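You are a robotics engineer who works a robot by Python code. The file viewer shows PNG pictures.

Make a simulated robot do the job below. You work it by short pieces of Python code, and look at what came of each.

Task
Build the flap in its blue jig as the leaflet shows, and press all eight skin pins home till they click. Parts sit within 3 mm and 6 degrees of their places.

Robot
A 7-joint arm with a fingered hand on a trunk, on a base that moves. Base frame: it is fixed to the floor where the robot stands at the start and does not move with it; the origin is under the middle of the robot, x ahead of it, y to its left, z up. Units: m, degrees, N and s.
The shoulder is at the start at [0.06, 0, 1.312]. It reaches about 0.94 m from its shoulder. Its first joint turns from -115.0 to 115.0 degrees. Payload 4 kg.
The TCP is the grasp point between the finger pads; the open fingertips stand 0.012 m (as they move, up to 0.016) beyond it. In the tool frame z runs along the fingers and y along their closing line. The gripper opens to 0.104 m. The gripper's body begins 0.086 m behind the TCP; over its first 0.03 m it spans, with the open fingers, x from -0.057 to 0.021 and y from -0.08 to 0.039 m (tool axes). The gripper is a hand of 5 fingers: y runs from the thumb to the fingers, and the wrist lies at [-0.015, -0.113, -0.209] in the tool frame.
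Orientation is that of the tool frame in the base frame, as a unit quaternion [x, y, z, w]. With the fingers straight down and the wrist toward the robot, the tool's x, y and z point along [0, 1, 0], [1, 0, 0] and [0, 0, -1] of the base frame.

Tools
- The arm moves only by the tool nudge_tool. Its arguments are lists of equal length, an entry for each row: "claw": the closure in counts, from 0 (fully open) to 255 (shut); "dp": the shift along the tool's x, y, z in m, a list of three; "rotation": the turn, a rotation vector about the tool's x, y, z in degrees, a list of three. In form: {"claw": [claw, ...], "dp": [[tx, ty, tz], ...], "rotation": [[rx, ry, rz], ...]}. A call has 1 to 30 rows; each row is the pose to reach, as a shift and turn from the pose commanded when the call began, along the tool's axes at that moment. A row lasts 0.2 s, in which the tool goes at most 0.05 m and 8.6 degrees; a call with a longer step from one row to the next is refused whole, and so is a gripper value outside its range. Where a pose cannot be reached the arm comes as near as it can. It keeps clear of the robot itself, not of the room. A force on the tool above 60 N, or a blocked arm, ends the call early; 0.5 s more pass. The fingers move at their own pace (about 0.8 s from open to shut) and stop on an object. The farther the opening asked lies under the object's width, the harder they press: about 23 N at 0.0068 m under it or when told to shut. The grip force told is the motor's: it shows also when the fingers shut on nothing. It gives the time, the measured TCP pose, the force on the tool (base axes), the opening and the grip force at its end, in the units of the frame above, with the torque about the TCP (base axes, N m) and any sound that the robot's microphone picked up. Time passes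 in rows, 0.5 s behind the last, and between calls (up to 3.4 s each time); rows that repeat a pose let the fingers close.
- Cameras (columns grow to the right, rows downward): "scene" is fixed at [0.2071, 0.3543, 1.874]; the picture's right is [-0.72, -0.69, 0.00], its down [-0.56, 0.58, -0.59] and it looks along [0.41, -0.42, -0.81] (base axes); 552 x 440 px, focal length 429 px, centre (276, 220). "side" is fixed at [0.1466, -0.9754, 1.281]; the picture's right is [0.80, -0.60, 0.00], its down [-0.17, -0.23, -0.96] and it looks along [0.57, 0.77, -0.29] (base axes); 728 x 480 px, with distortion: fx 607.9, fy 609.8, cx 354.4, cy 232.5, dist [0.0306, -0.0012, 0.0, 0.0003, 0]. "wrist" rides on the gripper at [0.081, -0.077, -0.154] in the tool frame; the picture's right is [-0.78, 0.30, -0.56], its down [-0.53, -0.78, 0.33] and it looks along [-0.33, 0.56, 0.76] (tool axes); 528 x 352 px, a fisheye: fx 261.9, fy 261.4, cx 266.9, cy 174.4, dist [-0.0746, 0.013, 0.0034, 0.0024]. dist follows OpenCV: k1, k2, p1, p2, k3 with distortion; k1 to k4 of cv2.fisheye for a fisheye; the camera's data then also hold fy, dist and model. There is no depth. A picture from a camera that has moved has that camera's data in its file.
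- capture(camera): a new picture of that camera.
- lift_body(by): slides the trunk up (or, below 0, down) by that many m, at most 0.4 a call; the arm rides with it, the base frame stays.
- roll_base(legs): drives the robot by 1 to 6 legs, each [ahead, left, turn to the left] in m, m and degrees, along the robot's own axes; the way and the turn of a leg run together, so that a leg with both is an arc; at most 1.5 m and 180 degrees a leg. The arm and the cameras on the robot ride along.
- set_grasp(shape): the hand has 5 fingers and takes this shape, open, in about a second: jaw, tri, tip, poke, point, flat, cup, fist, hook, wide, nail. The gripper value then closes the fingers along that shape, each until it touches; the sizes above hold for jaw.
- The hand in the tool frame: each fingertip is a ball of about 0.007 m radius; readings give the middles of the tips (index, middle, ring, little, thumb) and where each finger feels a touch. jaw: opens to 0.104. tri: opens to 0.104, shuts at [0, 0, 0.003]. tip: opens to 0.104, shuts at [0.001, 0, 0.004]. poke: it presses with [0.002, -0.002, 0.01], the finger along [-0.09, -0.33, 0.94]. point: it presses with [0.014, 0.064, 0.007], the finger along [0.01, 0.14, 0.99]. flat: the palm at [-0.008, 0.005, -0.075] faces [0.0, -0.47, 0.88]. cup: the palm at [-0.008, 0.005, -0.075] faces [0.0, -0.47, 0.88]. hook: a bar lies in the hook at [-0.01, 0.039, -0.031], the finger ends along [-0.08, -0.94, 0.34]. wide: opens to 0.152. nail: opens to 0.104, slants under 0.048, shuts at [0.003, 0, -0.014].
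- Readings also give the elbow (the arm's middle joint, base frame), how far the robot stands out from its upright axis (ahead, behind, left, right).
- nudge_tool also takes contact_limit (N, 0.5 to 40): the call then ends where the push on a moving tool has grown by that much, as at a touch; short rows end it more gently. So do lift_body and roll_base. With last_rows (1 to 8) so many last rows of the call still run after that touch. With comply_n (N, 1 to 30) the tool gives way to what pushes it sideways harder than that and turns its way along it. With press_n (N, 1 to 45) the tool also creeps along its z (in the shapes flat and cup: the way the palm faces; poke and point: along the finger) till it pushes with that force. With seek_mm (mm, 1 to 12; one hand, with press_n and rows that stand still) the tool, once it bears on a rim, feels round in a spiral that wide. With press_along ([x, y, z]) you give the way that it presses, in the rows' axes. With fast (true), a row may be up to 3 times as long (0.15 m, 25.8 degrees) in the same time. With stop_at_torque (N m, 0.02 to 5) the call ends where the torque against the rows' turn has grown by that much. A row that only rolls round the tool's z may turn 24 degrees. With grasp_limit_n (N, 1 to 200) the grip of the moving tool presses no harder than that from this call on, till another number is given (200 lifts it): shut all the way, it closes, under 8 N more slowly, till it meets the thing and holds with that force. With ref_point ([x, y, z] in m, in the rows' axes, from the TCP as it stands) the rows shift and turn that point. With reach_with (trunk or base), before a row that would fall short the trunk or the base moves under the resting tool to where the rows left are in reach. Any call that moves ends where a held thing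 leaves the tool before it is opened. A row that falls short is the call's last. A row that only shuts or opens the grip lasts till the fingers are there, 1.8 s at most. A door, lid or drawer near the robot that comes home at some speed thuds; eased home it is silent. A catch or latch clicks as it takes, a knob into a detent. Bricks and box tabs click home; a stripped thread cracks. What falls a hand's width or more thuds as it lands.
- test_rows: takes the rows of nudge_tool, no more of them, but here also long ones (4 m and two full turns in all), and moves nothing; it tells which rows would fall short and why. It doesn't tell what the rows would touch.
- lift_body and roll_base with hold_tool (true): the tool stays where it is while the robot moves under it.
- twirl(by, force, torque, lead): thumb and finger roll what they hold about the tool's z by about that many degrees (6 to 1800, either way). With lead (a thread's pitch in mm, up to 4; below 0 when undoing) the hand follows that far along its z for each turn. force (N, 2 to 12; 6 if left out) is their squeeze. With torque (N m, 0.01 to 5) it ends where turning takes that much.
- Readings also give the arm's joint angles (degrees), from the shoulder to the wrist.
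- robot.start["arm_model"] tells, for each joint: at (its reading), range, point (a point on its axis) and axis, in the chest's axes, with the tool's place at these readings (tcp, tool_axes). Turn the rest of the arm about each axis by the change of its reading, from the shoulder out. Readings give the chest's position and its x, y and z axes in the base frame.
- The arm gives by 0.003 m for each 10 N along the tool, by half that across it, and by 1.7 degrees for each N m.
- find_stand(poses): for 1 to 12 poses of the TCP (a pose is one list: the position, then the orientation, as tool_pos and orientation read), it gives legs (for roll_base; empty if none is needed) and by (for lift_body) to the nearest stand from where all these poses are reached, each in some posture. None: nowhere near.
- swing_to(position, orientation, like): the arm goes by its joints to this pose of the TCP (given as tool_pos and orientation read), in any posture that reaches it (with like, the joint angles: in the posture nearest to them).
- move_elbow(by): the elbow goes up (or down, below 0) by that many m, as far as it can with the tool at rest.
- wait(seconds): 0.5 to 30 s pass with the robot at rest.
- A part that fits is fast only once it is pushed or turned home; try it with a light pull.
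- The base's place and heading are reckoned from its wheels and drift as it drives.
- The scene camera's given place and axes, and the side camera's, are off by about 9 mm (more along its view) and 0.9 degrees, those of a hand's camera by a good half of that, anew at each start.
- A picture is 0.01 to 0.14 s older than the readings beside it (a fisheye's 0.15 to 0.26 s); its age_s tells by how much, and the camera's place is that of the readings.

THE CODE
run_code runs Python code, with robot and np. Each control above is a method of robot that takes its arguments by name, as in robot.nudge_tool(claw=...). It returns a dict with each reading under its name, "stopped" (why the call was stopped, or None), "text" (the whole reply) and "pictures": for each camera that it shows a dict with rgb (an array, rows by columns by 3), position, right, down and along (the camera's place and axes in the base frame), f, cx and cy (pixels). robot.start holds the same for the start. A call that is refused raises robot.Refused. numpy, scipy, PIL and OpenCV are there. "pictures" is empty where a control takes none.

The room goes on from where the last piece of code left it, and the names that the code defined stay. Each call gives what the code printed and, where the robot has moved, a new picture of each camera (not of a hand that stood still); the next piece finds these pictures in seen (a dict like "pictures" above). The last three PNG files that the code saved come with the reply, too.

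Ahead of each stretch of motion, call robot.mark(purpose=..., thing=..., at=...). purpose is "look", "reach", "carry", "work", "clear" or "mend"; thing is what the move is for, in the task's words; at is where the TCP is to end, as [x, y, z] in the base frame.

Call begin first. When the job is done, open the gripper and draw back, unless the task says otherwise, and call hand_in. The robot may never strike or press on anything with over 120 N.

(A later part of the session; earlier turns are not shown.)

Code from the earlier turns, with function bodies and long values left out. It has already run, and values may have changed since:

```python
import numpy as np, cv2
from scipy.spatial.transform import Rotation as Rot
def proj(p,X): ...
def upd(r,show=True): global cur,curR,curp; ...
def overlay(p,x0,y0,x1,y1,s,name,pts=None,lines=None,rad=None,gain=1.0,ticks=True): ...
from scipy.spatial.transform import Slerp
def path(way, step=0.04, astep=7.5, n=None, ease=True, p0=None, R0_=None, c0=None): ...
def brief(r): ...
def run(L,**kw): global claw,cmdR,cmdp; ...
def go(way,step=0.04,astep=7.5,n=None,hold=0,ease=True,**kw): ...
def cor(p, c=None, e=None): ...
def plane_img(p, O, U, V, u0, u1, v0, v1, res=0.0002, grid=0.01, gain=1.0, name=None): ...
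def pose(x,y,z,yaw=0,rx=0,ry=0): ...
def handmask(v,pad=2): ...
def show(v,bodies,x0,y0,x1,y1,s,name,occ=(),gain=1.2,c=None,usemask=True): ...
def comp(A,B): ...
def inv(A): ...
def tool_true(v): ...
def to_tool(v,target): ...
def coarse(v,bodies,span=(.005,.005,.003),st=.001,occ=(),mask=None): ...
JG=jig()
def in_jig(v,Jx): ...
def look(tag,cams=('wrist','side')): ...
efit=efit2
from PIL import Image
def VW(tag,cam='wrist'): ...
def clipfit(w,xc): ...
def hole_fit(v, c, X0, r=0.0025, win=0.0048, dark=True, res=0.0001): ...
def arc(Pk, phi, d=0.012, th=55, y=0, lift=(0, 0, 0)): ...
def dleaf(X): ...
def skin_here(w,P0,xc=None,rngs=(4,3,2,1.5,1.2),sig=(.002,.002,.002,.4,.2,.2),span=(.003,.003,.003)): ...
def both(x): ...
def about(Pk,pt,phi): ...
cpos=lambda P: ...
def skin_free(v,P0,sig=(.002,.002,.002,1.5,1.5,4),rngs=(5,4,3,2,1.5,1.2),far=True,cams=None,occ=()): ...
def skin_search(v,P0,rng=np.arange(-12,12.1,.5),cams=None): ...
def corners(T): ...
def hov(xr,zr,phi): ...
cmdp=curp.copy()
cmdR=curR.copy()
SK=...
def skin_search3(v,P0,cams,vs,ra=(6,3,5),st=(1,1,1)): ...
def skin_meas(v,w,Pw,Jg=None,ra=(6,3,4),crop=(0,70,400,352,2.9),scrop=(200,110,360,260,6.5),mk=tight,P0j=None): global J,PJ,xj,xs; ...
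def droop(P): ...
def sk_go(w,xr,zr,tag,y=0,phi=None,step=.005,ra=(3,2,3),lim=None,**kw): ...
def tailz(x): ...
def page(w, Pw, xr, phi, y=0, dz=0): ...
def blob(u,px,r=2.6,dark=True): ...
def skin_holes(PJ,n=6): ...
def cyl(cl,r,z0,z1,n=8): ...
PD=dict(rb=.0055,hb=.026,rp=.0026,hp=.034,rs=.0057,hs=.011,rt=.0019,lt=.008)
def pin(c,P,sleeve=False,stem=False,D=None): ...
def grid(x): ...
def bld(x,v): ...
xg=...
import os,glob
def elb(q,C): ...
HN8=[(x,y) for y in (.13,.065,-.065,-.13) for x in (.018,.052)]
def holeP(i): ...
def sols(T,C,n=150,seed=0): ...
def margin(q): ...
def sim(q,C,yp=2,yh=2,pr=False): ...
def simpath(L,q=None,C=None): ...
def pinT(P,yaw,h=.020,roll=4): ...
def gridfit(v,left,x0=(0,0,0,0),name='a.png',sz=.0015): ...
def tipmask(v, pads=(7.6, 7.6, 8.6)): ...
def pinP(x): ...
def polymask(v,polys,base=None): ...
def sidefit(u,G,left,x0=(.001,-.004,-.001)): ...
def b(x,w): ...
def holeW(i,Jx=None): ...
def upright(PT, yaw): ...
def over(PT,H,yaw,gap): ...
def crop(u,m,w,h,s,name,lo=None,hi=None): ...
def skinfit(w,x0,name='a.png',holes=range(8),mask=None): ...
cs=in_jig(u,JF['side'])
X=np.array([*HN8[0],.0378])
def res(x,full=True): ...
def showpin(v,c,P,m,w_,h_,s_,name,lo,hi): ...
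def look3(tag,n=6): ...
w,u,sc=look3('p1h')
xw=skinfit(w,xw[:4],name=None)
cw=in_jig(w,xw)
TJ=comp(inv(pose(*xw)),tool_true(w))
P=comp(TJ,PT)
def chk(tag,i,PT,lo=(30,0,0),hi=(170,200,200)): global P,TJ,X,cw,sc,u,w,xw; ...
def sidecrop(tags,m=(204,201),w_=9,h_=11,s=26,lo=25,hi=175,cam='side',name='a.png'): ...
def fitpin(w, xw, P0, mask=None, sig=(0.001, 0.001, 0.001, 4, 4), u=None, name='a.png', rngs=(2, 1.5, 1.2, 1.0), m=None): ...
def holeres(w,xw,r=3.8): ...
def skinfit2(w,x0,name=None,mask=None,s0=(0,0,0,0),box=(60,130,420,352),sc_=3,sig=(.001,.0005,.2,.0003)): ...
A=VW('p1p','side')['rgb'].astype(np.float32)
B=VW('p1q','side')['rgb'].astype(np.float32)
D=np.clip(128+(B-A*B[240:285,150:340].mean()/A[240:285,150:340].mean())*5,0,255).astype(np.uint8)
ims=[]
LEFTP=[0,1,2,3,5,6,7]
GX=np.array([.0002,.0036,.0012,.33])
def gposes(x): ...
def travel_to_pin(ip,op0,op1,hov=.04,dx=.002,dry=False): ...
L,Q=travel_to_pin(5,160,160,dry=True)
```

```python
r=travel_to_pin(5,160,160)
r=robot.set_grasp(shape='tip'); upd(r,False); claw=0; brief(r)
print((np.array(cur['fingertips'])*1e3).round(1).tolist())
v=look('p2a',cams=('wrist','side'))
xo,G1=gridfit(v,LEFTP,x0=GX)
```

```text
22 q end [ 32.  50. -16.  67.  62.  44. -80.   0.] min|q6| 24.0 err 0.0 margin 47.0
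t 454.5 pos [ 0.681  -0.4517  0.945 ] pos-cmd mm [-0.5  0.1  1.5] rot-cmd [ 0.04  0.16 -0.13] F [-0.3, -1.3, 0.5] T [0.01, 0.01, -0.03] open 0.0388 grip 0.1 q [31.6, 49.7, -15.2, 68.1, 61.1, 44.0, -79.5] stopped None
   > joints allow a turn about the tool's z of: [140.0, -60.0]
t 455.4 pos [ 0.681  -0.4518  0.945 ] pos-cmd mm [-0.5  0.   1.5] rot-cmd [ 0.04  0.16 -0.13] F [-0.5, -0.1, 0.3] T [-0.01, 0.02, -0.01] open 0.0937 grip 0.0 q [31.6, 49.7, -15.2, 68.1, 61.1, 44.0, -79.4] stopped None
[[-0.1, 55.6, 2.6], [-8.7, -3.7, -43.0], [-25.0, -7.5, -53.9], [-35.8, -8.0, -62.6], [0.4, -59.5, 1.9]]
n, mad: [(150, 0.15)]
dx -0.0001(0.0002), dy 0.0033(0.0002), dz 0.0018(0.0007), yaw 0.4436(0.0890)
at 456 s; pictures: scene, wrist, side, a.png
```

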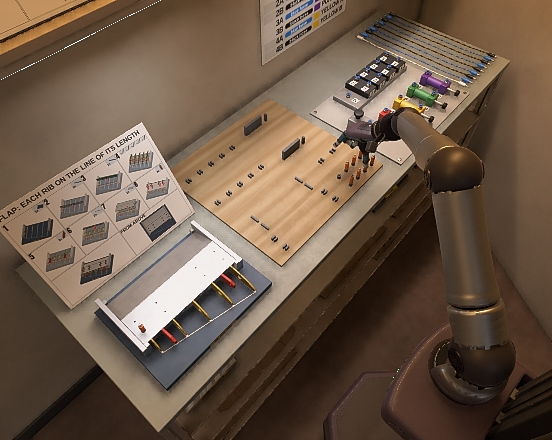

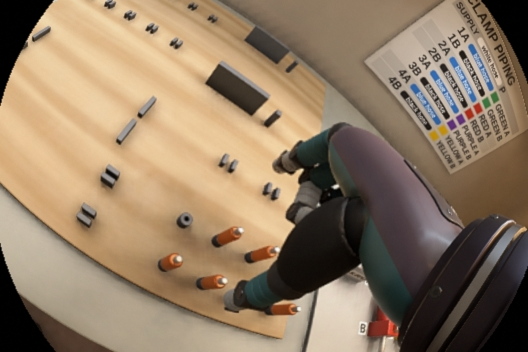

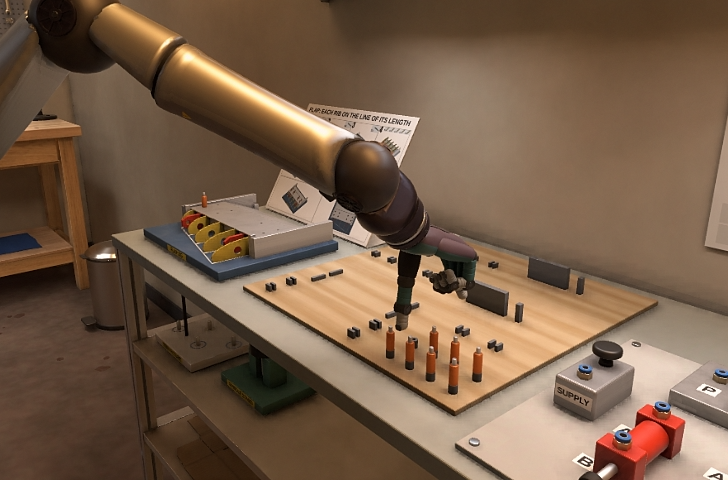

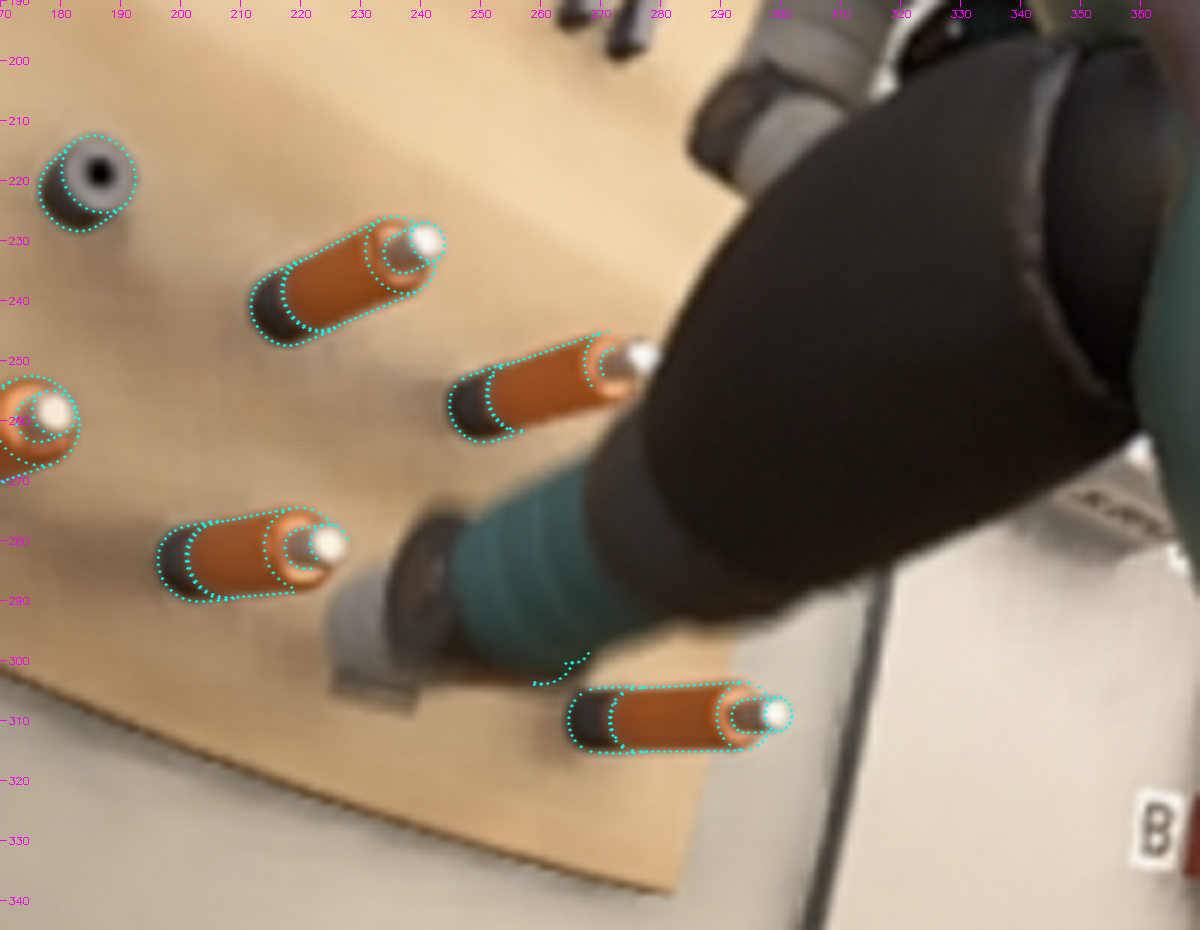

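```python
HG=.019; PY=np.array([.0003,-.0003,.003]); ROLL=6
T=pinT(G1[5][0],2.4,h=HG,roll=ROLL); p,R=to_tool(v,T); p0=cmdp.copy()
L=[(np.r_[p0[:2]*.5+p[:2]*.5,p0[2]-.002],R,70),(np.r_[p[:2],p0[2]-.005],R,140),(np.r_[p[:2],p0[2]-.010],R,200),(np.r_[p[:2],p0[2]-.018],R,206),(p+[0,0,.012],R,208),(p+[0,0,.004],R,208),(p,R,208),(p,R,208),(p,R,208)]
r=run(L)
def pin_in_tool(v,ip,x0):
    xo,G=gridfit(v,LEFTP,x0=x0); Tt=tool_true(v); e=((G[ip][0]+[0,0,HG]-Tt[0])@Tt[1]); print('pin at tip height in tool',(e*1e3).round(1),'tips',(np.array(cur['fingertips'])[[0,4]]*1e3).round(1).tolist())
    c=cor(v); show(v,[pin(c,G[ip],sleeve=True)],215,180,305,260,12,'b.png',usemask=False); return xo,G,e
v=look('p2b',cams=('wrist','side')); xo,G2,e=pin_in_tool(v,5,xo)
u=VW('p2b','side'); m=proj(cor(u),curp)[0].astype(int); overlay(cor(u),m[0]-45,m[1]-45,m[0]+45,m[1]+30,12,'c.png',gain=1.3);
```

```text
t 460.0 pos [ 0.6818 -0.4512  0.9021] pos-cmd mm [-1.1  0.2 -1.2] rot-cmd [ 0.05  0.36 -0.17] F [0.4, -0.2, -0.3] T [0.01, 0.03, 0.01] open 0.0176 grip 6.7 q [32.3, 53.3, -13.6, 68.8, 64.7, 40.9, -84.4] stopped None
   > mean force: [0.11, 0.01, -0.33]
   > touch: [[0.0016, 0.0063, 0.0023], -, -, -, [0.0004, -0.0054, 0.0019]]
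   > joints allow a turn about the tool's z of: [140.0, -60.0]
n, mad: [(269, 0.18)]
dx -0.0001(0.0001), dy 0.0034(0.0001), dz 0.0010(0.0003), yaw 0.3524(0.0665)
pin at tip height in tool [ 0.6 -0.7  1.6] tips [[0.6, 10.9, 3.5], [1.0, -13.0, 2.4]]
at 460 s; pictures: scene, wrist, side, a.png, b.png, c.png
```

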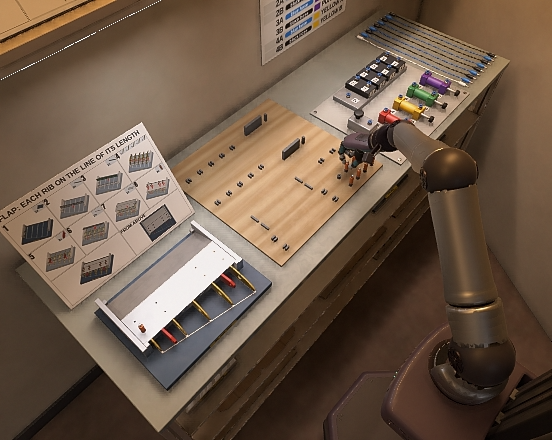

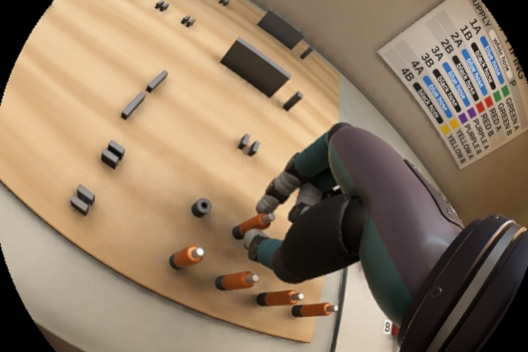

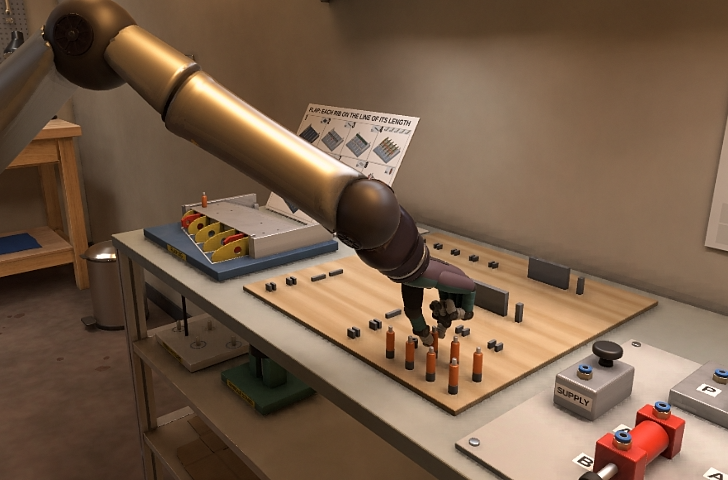

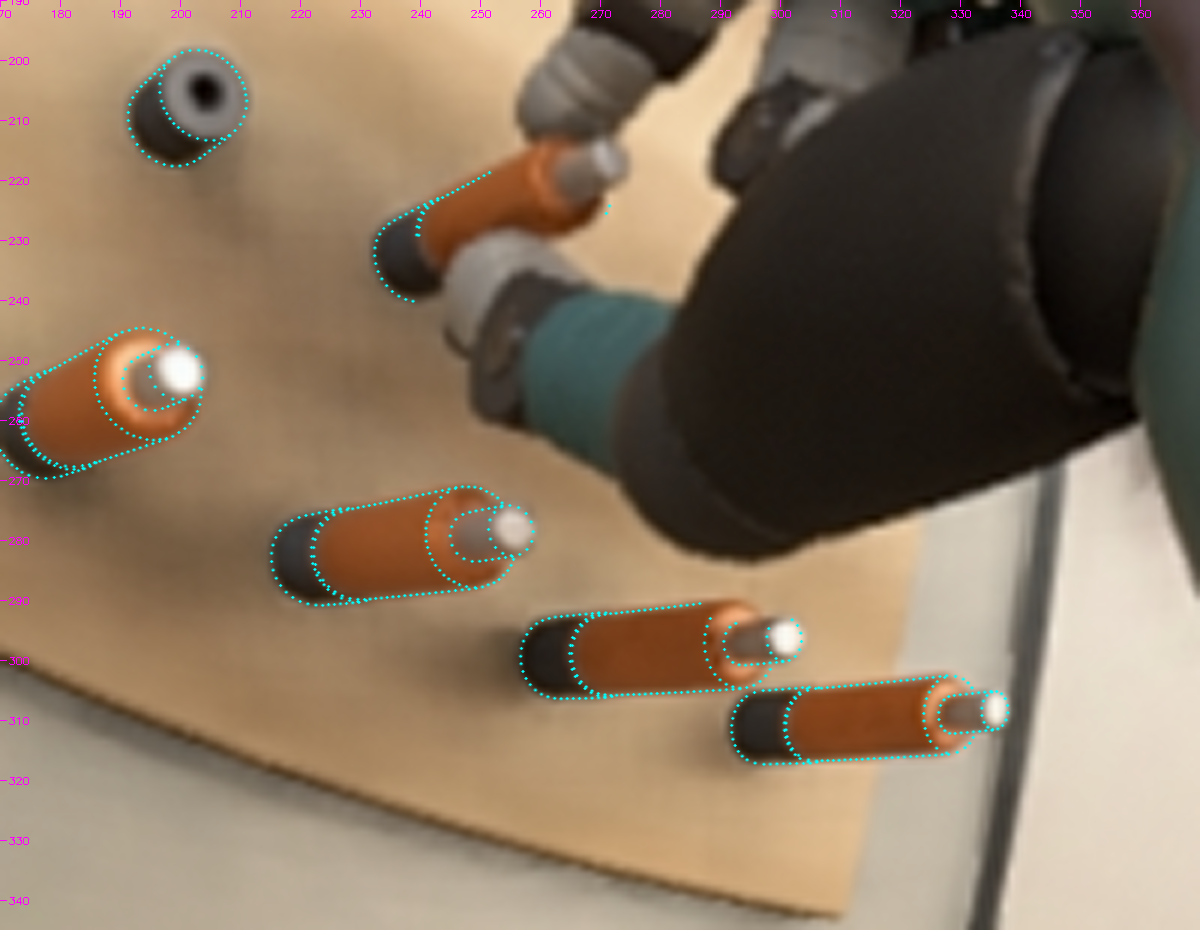

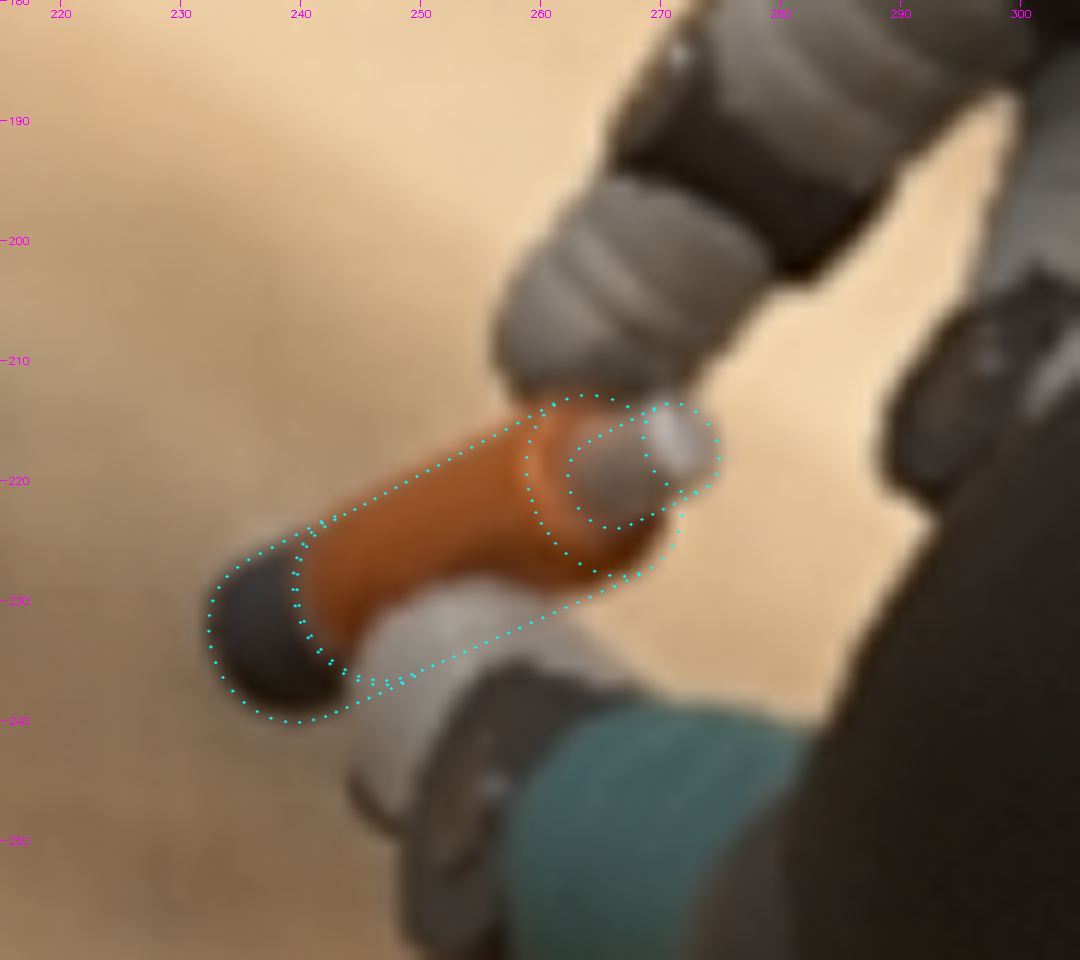

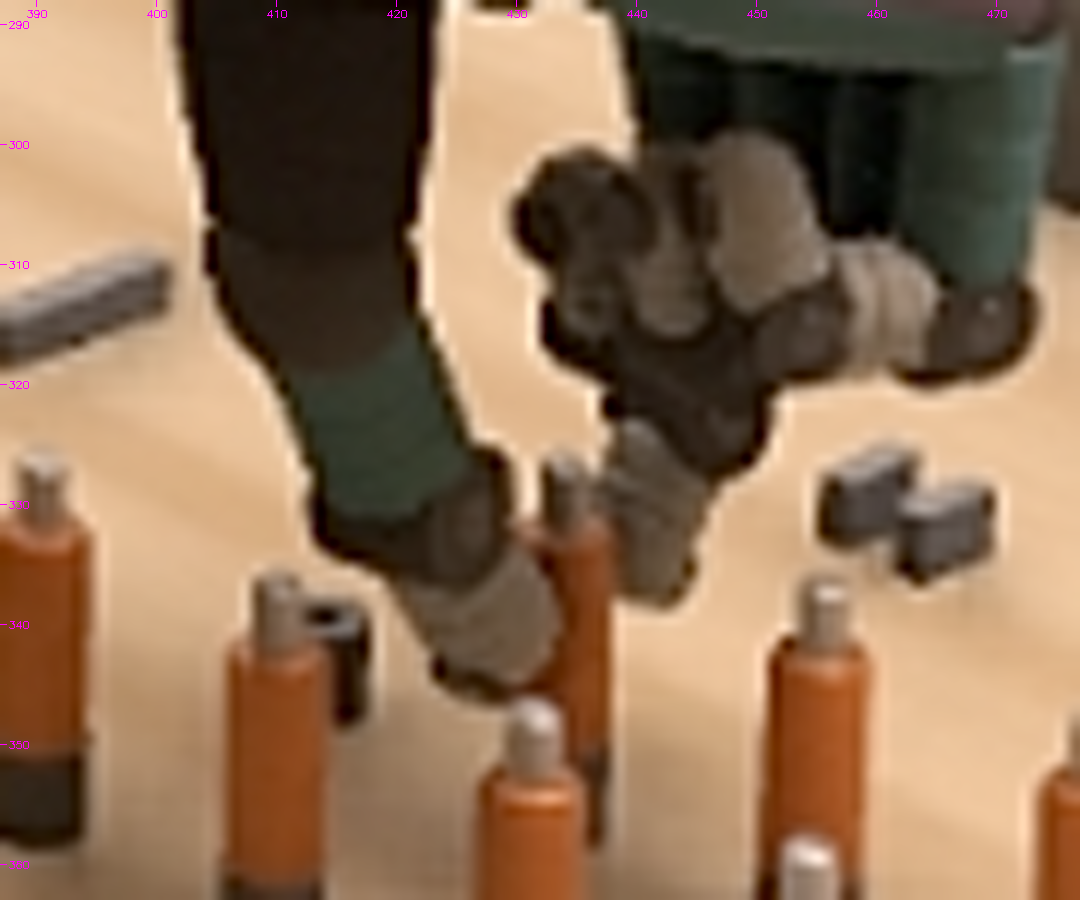

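```python
p=cmdp.copy()
r=run([(p,cmdR,230),(p,cmdR,255),(p,cmdR,255)],grasp_limit_n=15)
v=look('p2c',cams=('wrist','side')); xo,G3,e=pin_in_tool(v,5,xo)
os.replace('b.png','c.png')
robot.mark(purpose='carry',thing='skin pin',at=[float(a) for a in holeW(1)+[0,0,.021]])
r=go([(p+[0,0,.05],None,255)],step=.012,hold=2)
v=look('p2d',cams=('wrist','side'))
print((np.array(cur['fingertips'])[[0,4]]*1e3).round(1).tolist())
overlay(cor(v),215,180,305,260,12,'a.png')
u=VW('p2d','side'); m=proj(cor(u),curp)[0].astype(int); overlay(cor(u),m[0]-30,m[1]-25,m[0]+40,m[1]+45,14,'b.png',gain=1.3);
```

```text
t 461.0 pos [ 0.6819 -0.4513  0.9022] pos-cmd mm [-1.   0.1 -1.1] rot-cmd [ 0.05  0.36 -0.17] F [0.3, -0.1, -1.1] T [0.04, -0.03, -0.02] open 0.0142 grip 14.5 q [32.3, 53.3, -13.6, 68.8, 64.7, 40.9, -84.4] stopped None
   > mean force: [0.05, -0.12, 0.17]
   > touch: [[0.0006, 0.006, 0.0026], -, -, -, [0.0001, -0.0058, 0.0023]]
   > joints allow a turn about the tool's z of: [140.0, -60.0]
n, mad: [(270, 0.17)]
dx -0.0001(0.0001), dy 0.0033(0.0001), dz 0.0009(0.0003), yaw 0.3376(0.0668)
pin at tip height in tool [ 0.6 -0.7  1.8] tips [[1.7, 10.2, 3.5], [-0.9, -11.5, 0.9]]
t 462.9 pos [ 0.6827 -0.4522  0.9519] pos-cmd mm [-0.2 -0.8 -1.4] rot-cmd [ 0.13  0.28 -0.16] F [0.0, 0.3, 0.3] T [0.01, 0.01, -0.02] open 0.0137 grip 14.9 q [31.1, 49.4, -15.8, 67.4, 60.7, 44.7, -78.3] stopped None
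   > mean force: [-0.61, 0.01, -0.15]
   > touch: [[0.001, 0.0059, 0.0021], -, -, -, [0.0008, -0.006, 0.0014]]
   > joints allow a turn about the tool's z of: [140.0, -60.0]
[[1.7, 10.2, 3.5], [0.5, -10.4, 2.6]]
at 463 s; pictures: scene, wrist, side, c.png, a.png, b.png
```

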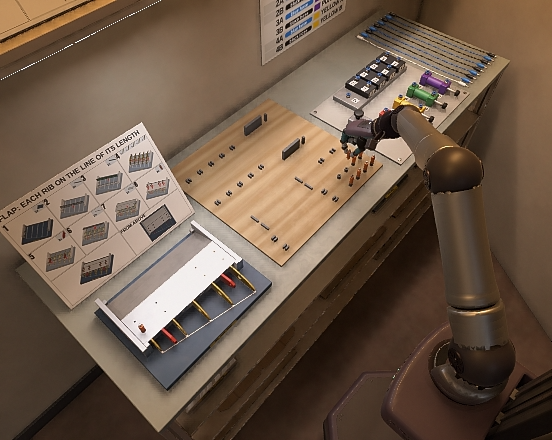

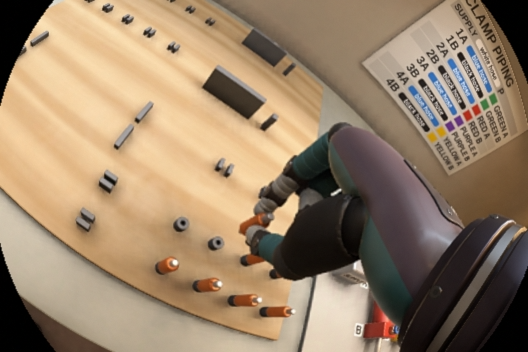

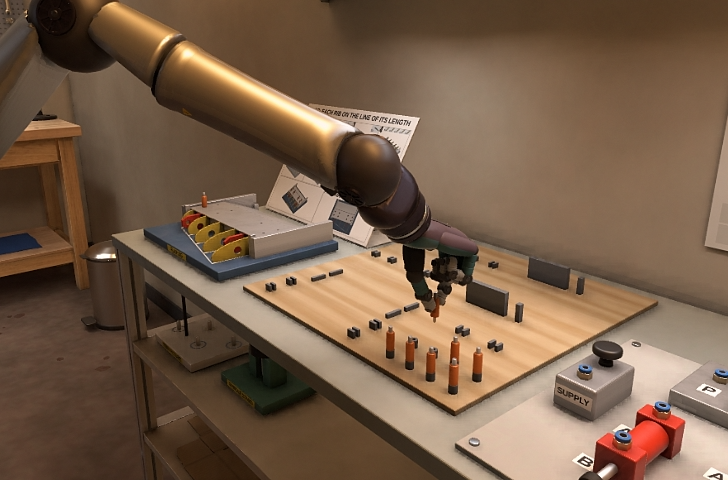

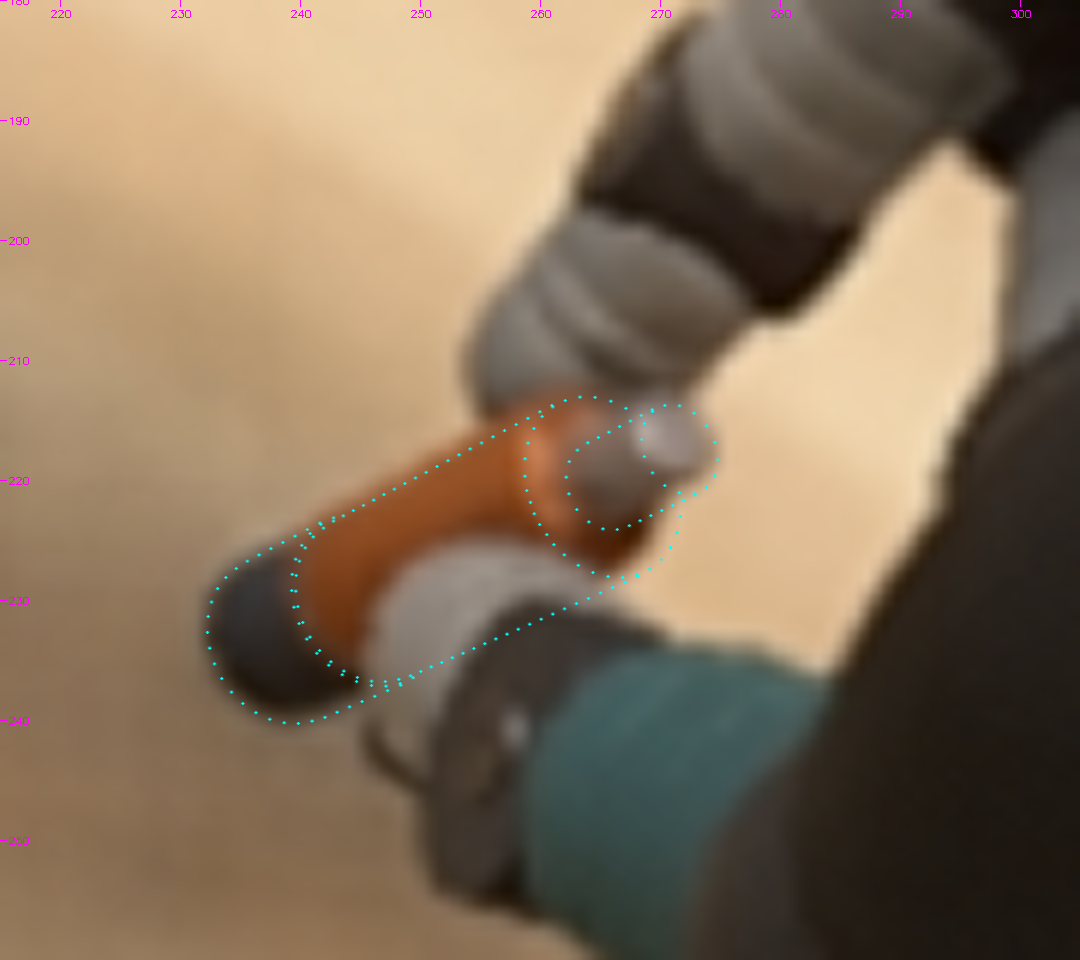

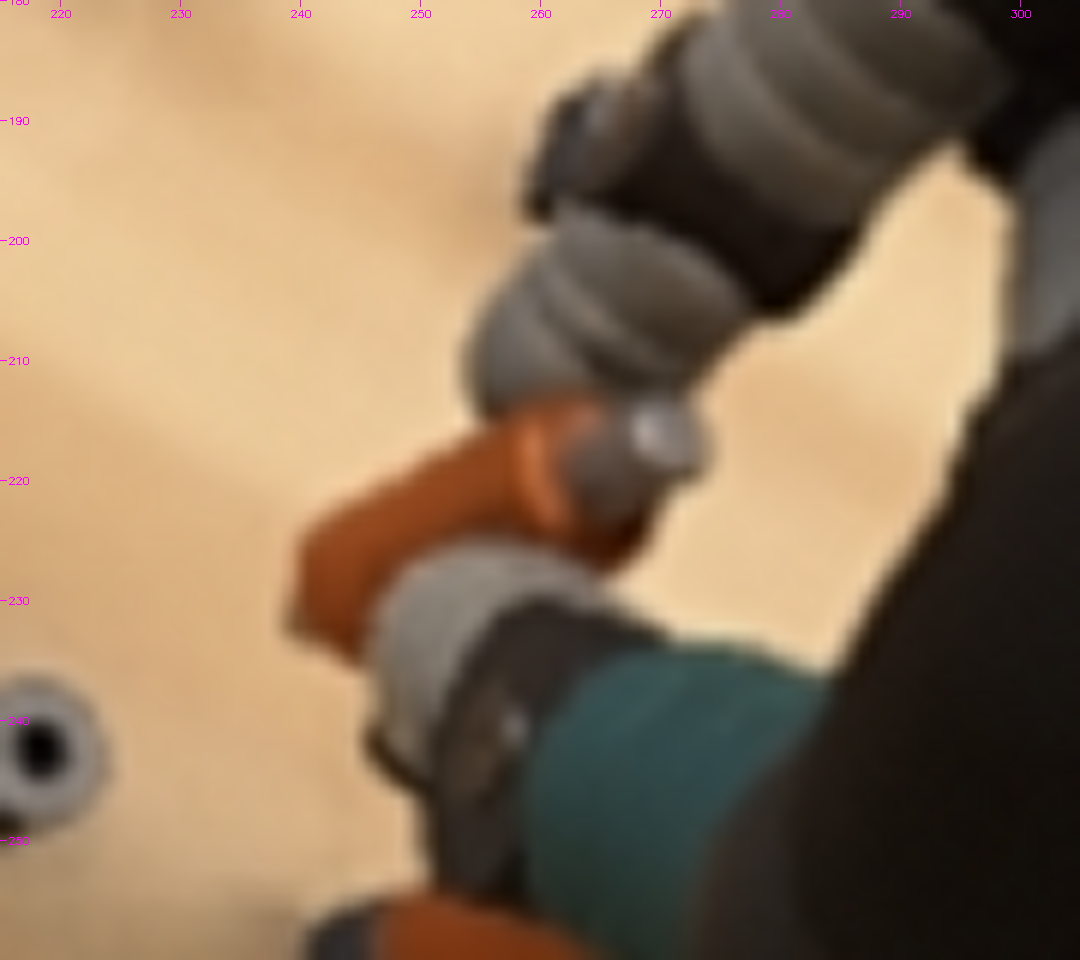

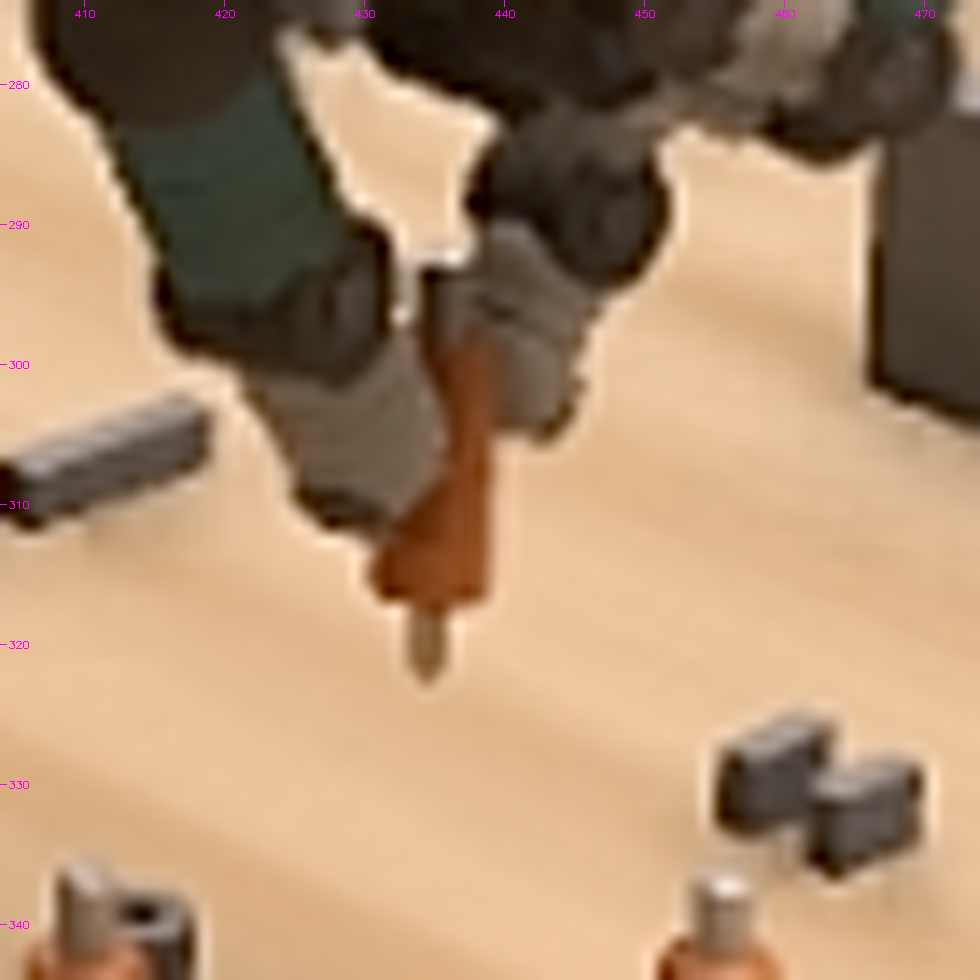

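```python
PD['lt']=.0098
THUMB=[(244.5,246),(245,234),(247,228.5),(251,225),(256,223.8),(261,225),(266,227.5),(290,232),(290,262),(246,262)]
def heldfit(v,PT0,u=None,uoff=None,sig=(.0007,.0007,.0005,3,3),name='a.png',thumb=THUMB,rngs=(2,1.5,1.2,1.0)):
    # PT0, result: pin pose in the tool frame
    Tt=tool_true(v); P0=comp(Tt,PT0); a=P0[1][:,2]; x0=np.r_[P0[0],-np.degrees(np.arcsin(a[1])),np.degrees(np.arctan2(a[0],a[2]))]
    v['mask']=polymask(v,[thumb])
    def b(x,w_):
        P=pinP(x)
        if w_['cam']=='side': P=comp(uoff,P)
        return [pin(cor(w_),P,stem=(w_['cam']=='side'),D=dict(PD,lt=.007,rt=.002))]
    x=efit([v]+([u] if u is not None else []),b,x0,list(sig),names='x y z rx ry',rngs=rngs)
    im=show(v,b(x,v),225,200,290,250,14,None,gain=1.3)
    tipU=proj(cor(v),pinP(x)[0]-pinP(x)[1][:,2]*PD['lt'])[0]; cv2.circle(im,tuple(int(k) for k in (tipU-[225,200])*14),4,(255,0,255),-1)
    if name: Image.fromarray(im).save(name)
    v.pop('mask'); PT=comp(inv(Tt),pinP(x)); print('   in tool: bottom',(PT[0]*1e3).round(1),'axis',np.degrees(PT[1][:2,2]).round(1),'tip',((PT[0]-PT[1][:,2]*PD['lt'])*1e3).round(1))
    return PT
vc=VW('p2c'); PTg=comp(inv(tool_true(vc)),G3[5]); print('from the grid',(PTg[0]*1e3).round(1),np.degrees(PTg[1][:2,2]).round(1))
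LEFTP=[0,1,2,3,6,7]
xo4,G4=gridfit(v,LEFTP,x0=xo,name=None); u=VW('p2d','side'); u.pop('mask',None); so=sidefit(u,G4,LEFTP)
PTa=heldfit(v,PTg,name='a.png')
u['mask']=polymask(u,[[(410,280),(434,280),(434,297),(437,303),(436,309),(431,314),(410,314)],[(438,280),(460,280),(460,307),(438,307)]])
PTb=heldfit(v,PTg,u=u,uoff=(so,np.eye(3)),sig=(.002,.002,.002,4,4),name='c.png')
cs2=dict(cor(u)); cs2['position']=cs2['position']-so
showpin(u,cs2,comp(tool_true(v),PTb),(435,308),22,22,22,'b.png',0,255);
```

```text
from the grid [ 0.5 -2.6 20.7] [0.1 5.7]
n, mad: [(142, 0.16)]
dx 0.0014(0.0002), dy 0.0041(0.0002), dz 0.0025(0.0007), yaw 0.4932(0.1033)
n, mad: [(183, 0.19)]
sx -0.0004(0.0008), sy -0.0028(0.0008), sz -0.0010(0.0020)
n, mad: [(29, 0.17)]
x 0.6837(0.0004), y -0.4505(0.0003), z 0.9311(0.0005), rx -0.4755(0.8704), ry 0.0053(1.0318)
   in tool: bottom [ 0.8 -2.2 20.7] axis [0.5 5.9] tip [ 0.7 -3.2 30.4]
n, mad: [(26, 0.19), (9, 0.05)]
x 0.6838(0.0003), y -0.4504(0.0003), z 0.9307(0.0007), rx -0.0510(0.9003), ry -0.1470(1.0720)
   in tool: bottom [ 0.8 -2.2 21.1] axis [0.1 5.8] tip [ 0.8 -3.1 30.8]
at 463 s; pictures: a.png, c.png, b.png
```

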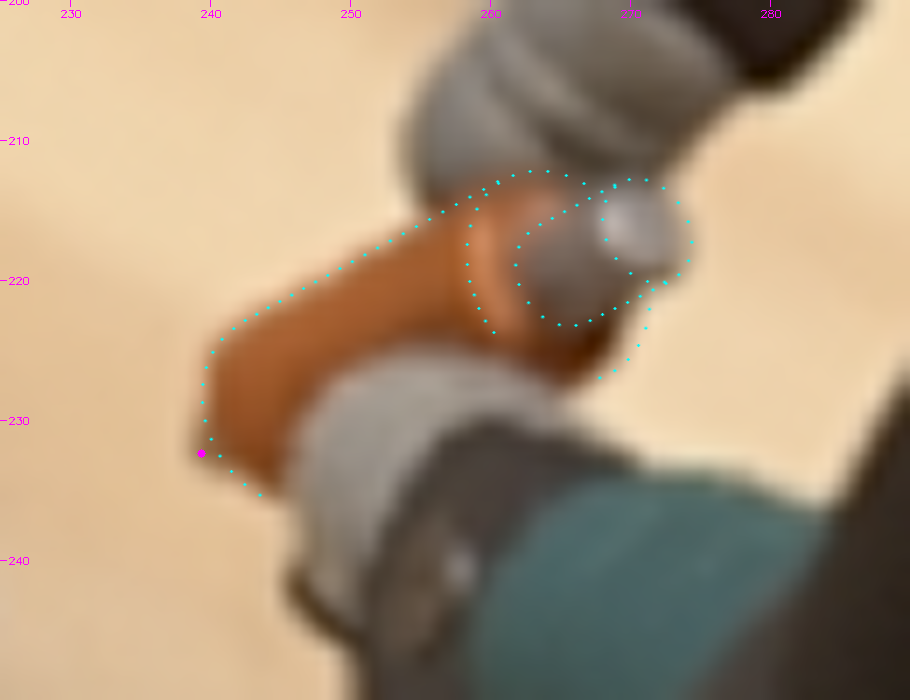

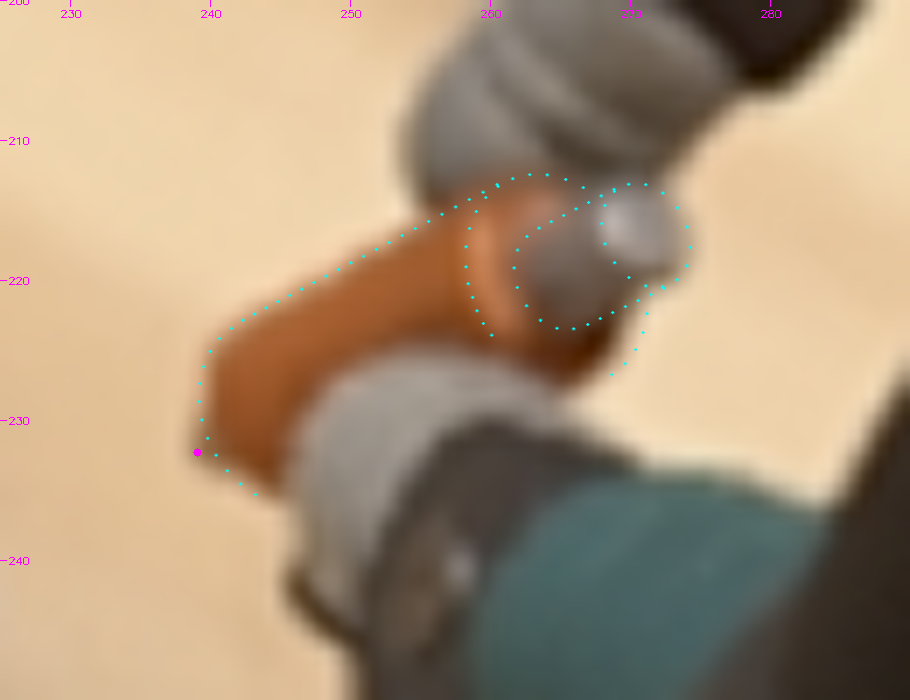

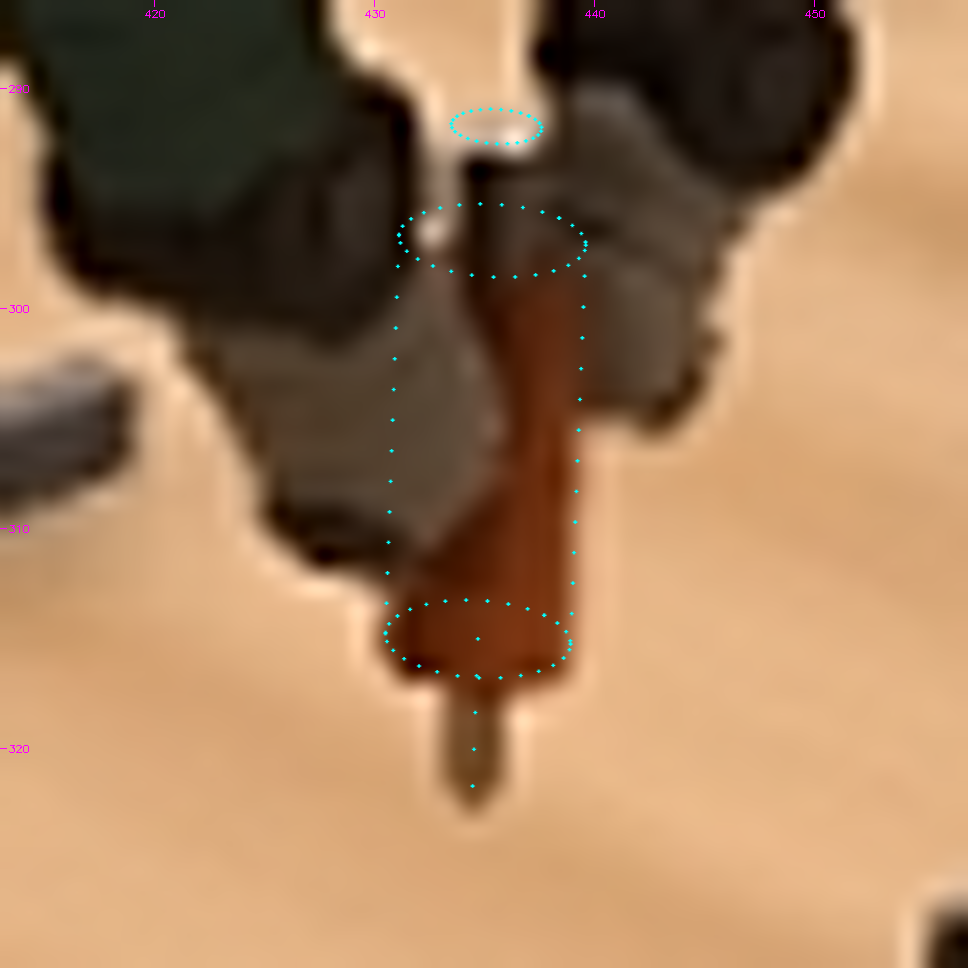

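```python
PD['lt']=.011; PT=(PTa[0]*.5+PTb[0]*.5,PTb[1]); JW=np.array([.6704,.1812,.8822,2.7]); SOFF=np.array([.0005,-.0003,0])
def carry_to(ih,PT,yaw=32,gap=.007,lift=None,dry=False):
    Th=over(PT,holeW(ih)+SOFF,yaw,gap); p0=cmdp.copy(); sl=Slerp([0,1],Rot.from_matrix([cmdR,Th[1]])); L=[]
    if lift:
        L=[(p0+[0,0,z],cmdR,255) for z in (.004,.012,.024,.04)]; p0=L[-1][0]
    way=[(np.array([p0[0]*.9+Th[0][0]*.1,p0[1]+.05,max(p0[2],.955)+.025]),sl(.06).as_matrix(),255),(np.array([Th[0][0],Th[0][1]-.10,1.0]),sl(.85).as_matrix(),255),(Th[0]+[0,-.012,.032],Th[1],255)]
    L+=path(way,step=.046,p0=p0,c0=255,ease=not lift)
    if lift: L=L[:-1]+[((L[-2][0]*.35+L[-1][0]*.65),Th[1],255)]
    L+=[(Th[0]+[0,-.003,.02],Th[1],255),(Th[0]+[0,0,.008],Th[1],255),(Th[0]+[0,0,.002],Th[1],255)]+[(Th[0],Th[1],255)]*3
    Q=simpath(L); print(len(L),'q end',Q[-1].round(),'min|q6|',np.abs(Q[:,5]).min().round(),'err',Q[:,7].max().round(1),'margin',min(margin(a) for a in Q[:,:7]).round())
    if dry: return L,Q
    assert Q[:,7].max()<1
    robot.mark(purpose='carry',thing='skin pin',at=[float(a) for a in Th[0]-[0,0,gap+.003]])
    return run(L)
DONE=[0]
def hover_look(tag,ih,PT,x0=None,refit=True):
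    global w,u,sc,xw,cw,TJ,P,X
    w,u,sc=look3(tag,n=5); print((np.array(cur['fingertips'])[[0,4]]*1e3).round(1).tolist())
    PTn=heldfit(w,PT,name=None,sig=(.0005,.0005,.0002,1.5,1.5)) if refit else PT
    m=handmask(w); U=proj(cor(w),np.array([tool_true(w)[0]+tool_true(w)[1]@(PTn[0]+PTn[1][:,2]*h) for h in (-.011,.03)])); cv2.line(m,tuple(U[0].astype(int).tolist()),tuple(U[1].astype(int).tolist()),1,22)
    xw=skinfit(w,JW if x0 is None else x0,name=None,mask=m); w.pop('mask'); cw=in_jig(w,xw); TJ=comp(inv(pose(*xw)),tool_true(w)); P=comp(TJ,PTn)
    X=np.array([HN8[ih][0],HN8[ih][1]+.0002,.0378]); print('hole residuals',holeres(w,xw))
    print('tip-nominal hole',((P[0]-P[1][:,2]*PD['lt']-X)*1e3).round(1),'tilt',np.degrees(P[1][:2,2]).round(1))
    im=showpin(w,cw,P,(248,228),34,26,15,None,0,255); t=np.linspace(0,2*np.pi,20)
    for U in proj(cw,X+np.c_[.0022*np.cos(t),.0022*np.sin(t),0*t]): cv2.circle(im,tuple(int(k) for k in (U-[214,202])*15*16),20,(255,0,255),-1,cv2.LINE_AA,4)
    Image.fromarray(im).save('a.png')
    showpin(u,cs,P,proj(cs,X+[0,0,.02])[0].astype(int),22,20,20,'b.png',20,190)
    return PTn
r=carry_to(1,PT)
PTn=hover_look('p2e',1,PT)
```

```text
25 q end [-46.  55. -27.  58.  37.  29. -19.   0.] min|q6| 24.0 err 0.0 margin 49.0
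t 468.7 pos [0.7184 0.3122 0.9596] pos-cmd mm [ 1.2 -0.5  0.6] rot-cmd [ 0.06 -0.3  -0.37] F [-0.8, 0.3, -0.6] T [-0.01, -0.01, 0.02] open 0.0109 grip 15.0 q [-46.0, 54.9, -27.3, 58.7, 37.5, 29.2, -19.7] stopped None
   > mean force: [-0.02, 0.25, -0.04]
   > touch: [[0.0007, 0.006, 0.0033], -, -, -, [0.0006, -0.0059, 0.0025]]
   > joints allow a turn about the tool's z of: [70.0, -60.0]
[[0.9, 10.1, 3.1], [0.5, -10.4, 2.6]]
n, mad: [(28, 0.16)]
x 0.7187(0.0003), y 0.3136(0.0002), z 0.9396(0.0002), rx 0.8307(0.7473), ry -1.0559(0.8935)
   in tool: bottom [ 0.9 -2.2 20.9] axis [-0.2  4.7] tip [ 0.9 -3.1 31.8]
n, mad: [(935, 0.2)]
jx 0.6720(0.0001), jy 0.1815(0.0000), jz 0.8821(0.0002), jyaw 2.8509(0.0277), rx 0.1587(0.0449), ry 0.1144(0.0512)
hole residuals {1: array([ 0.57, -0.98]), 2: array([ 0.25, -1.37]), 3: array([ 0.41, -1.3 ])}
tip-nominal hole [ 1.3 -0.3  8.4] tilt [-1.2 -0.6]
at 469 s; pictures: scene, wrist, side, a.png, b.png
```

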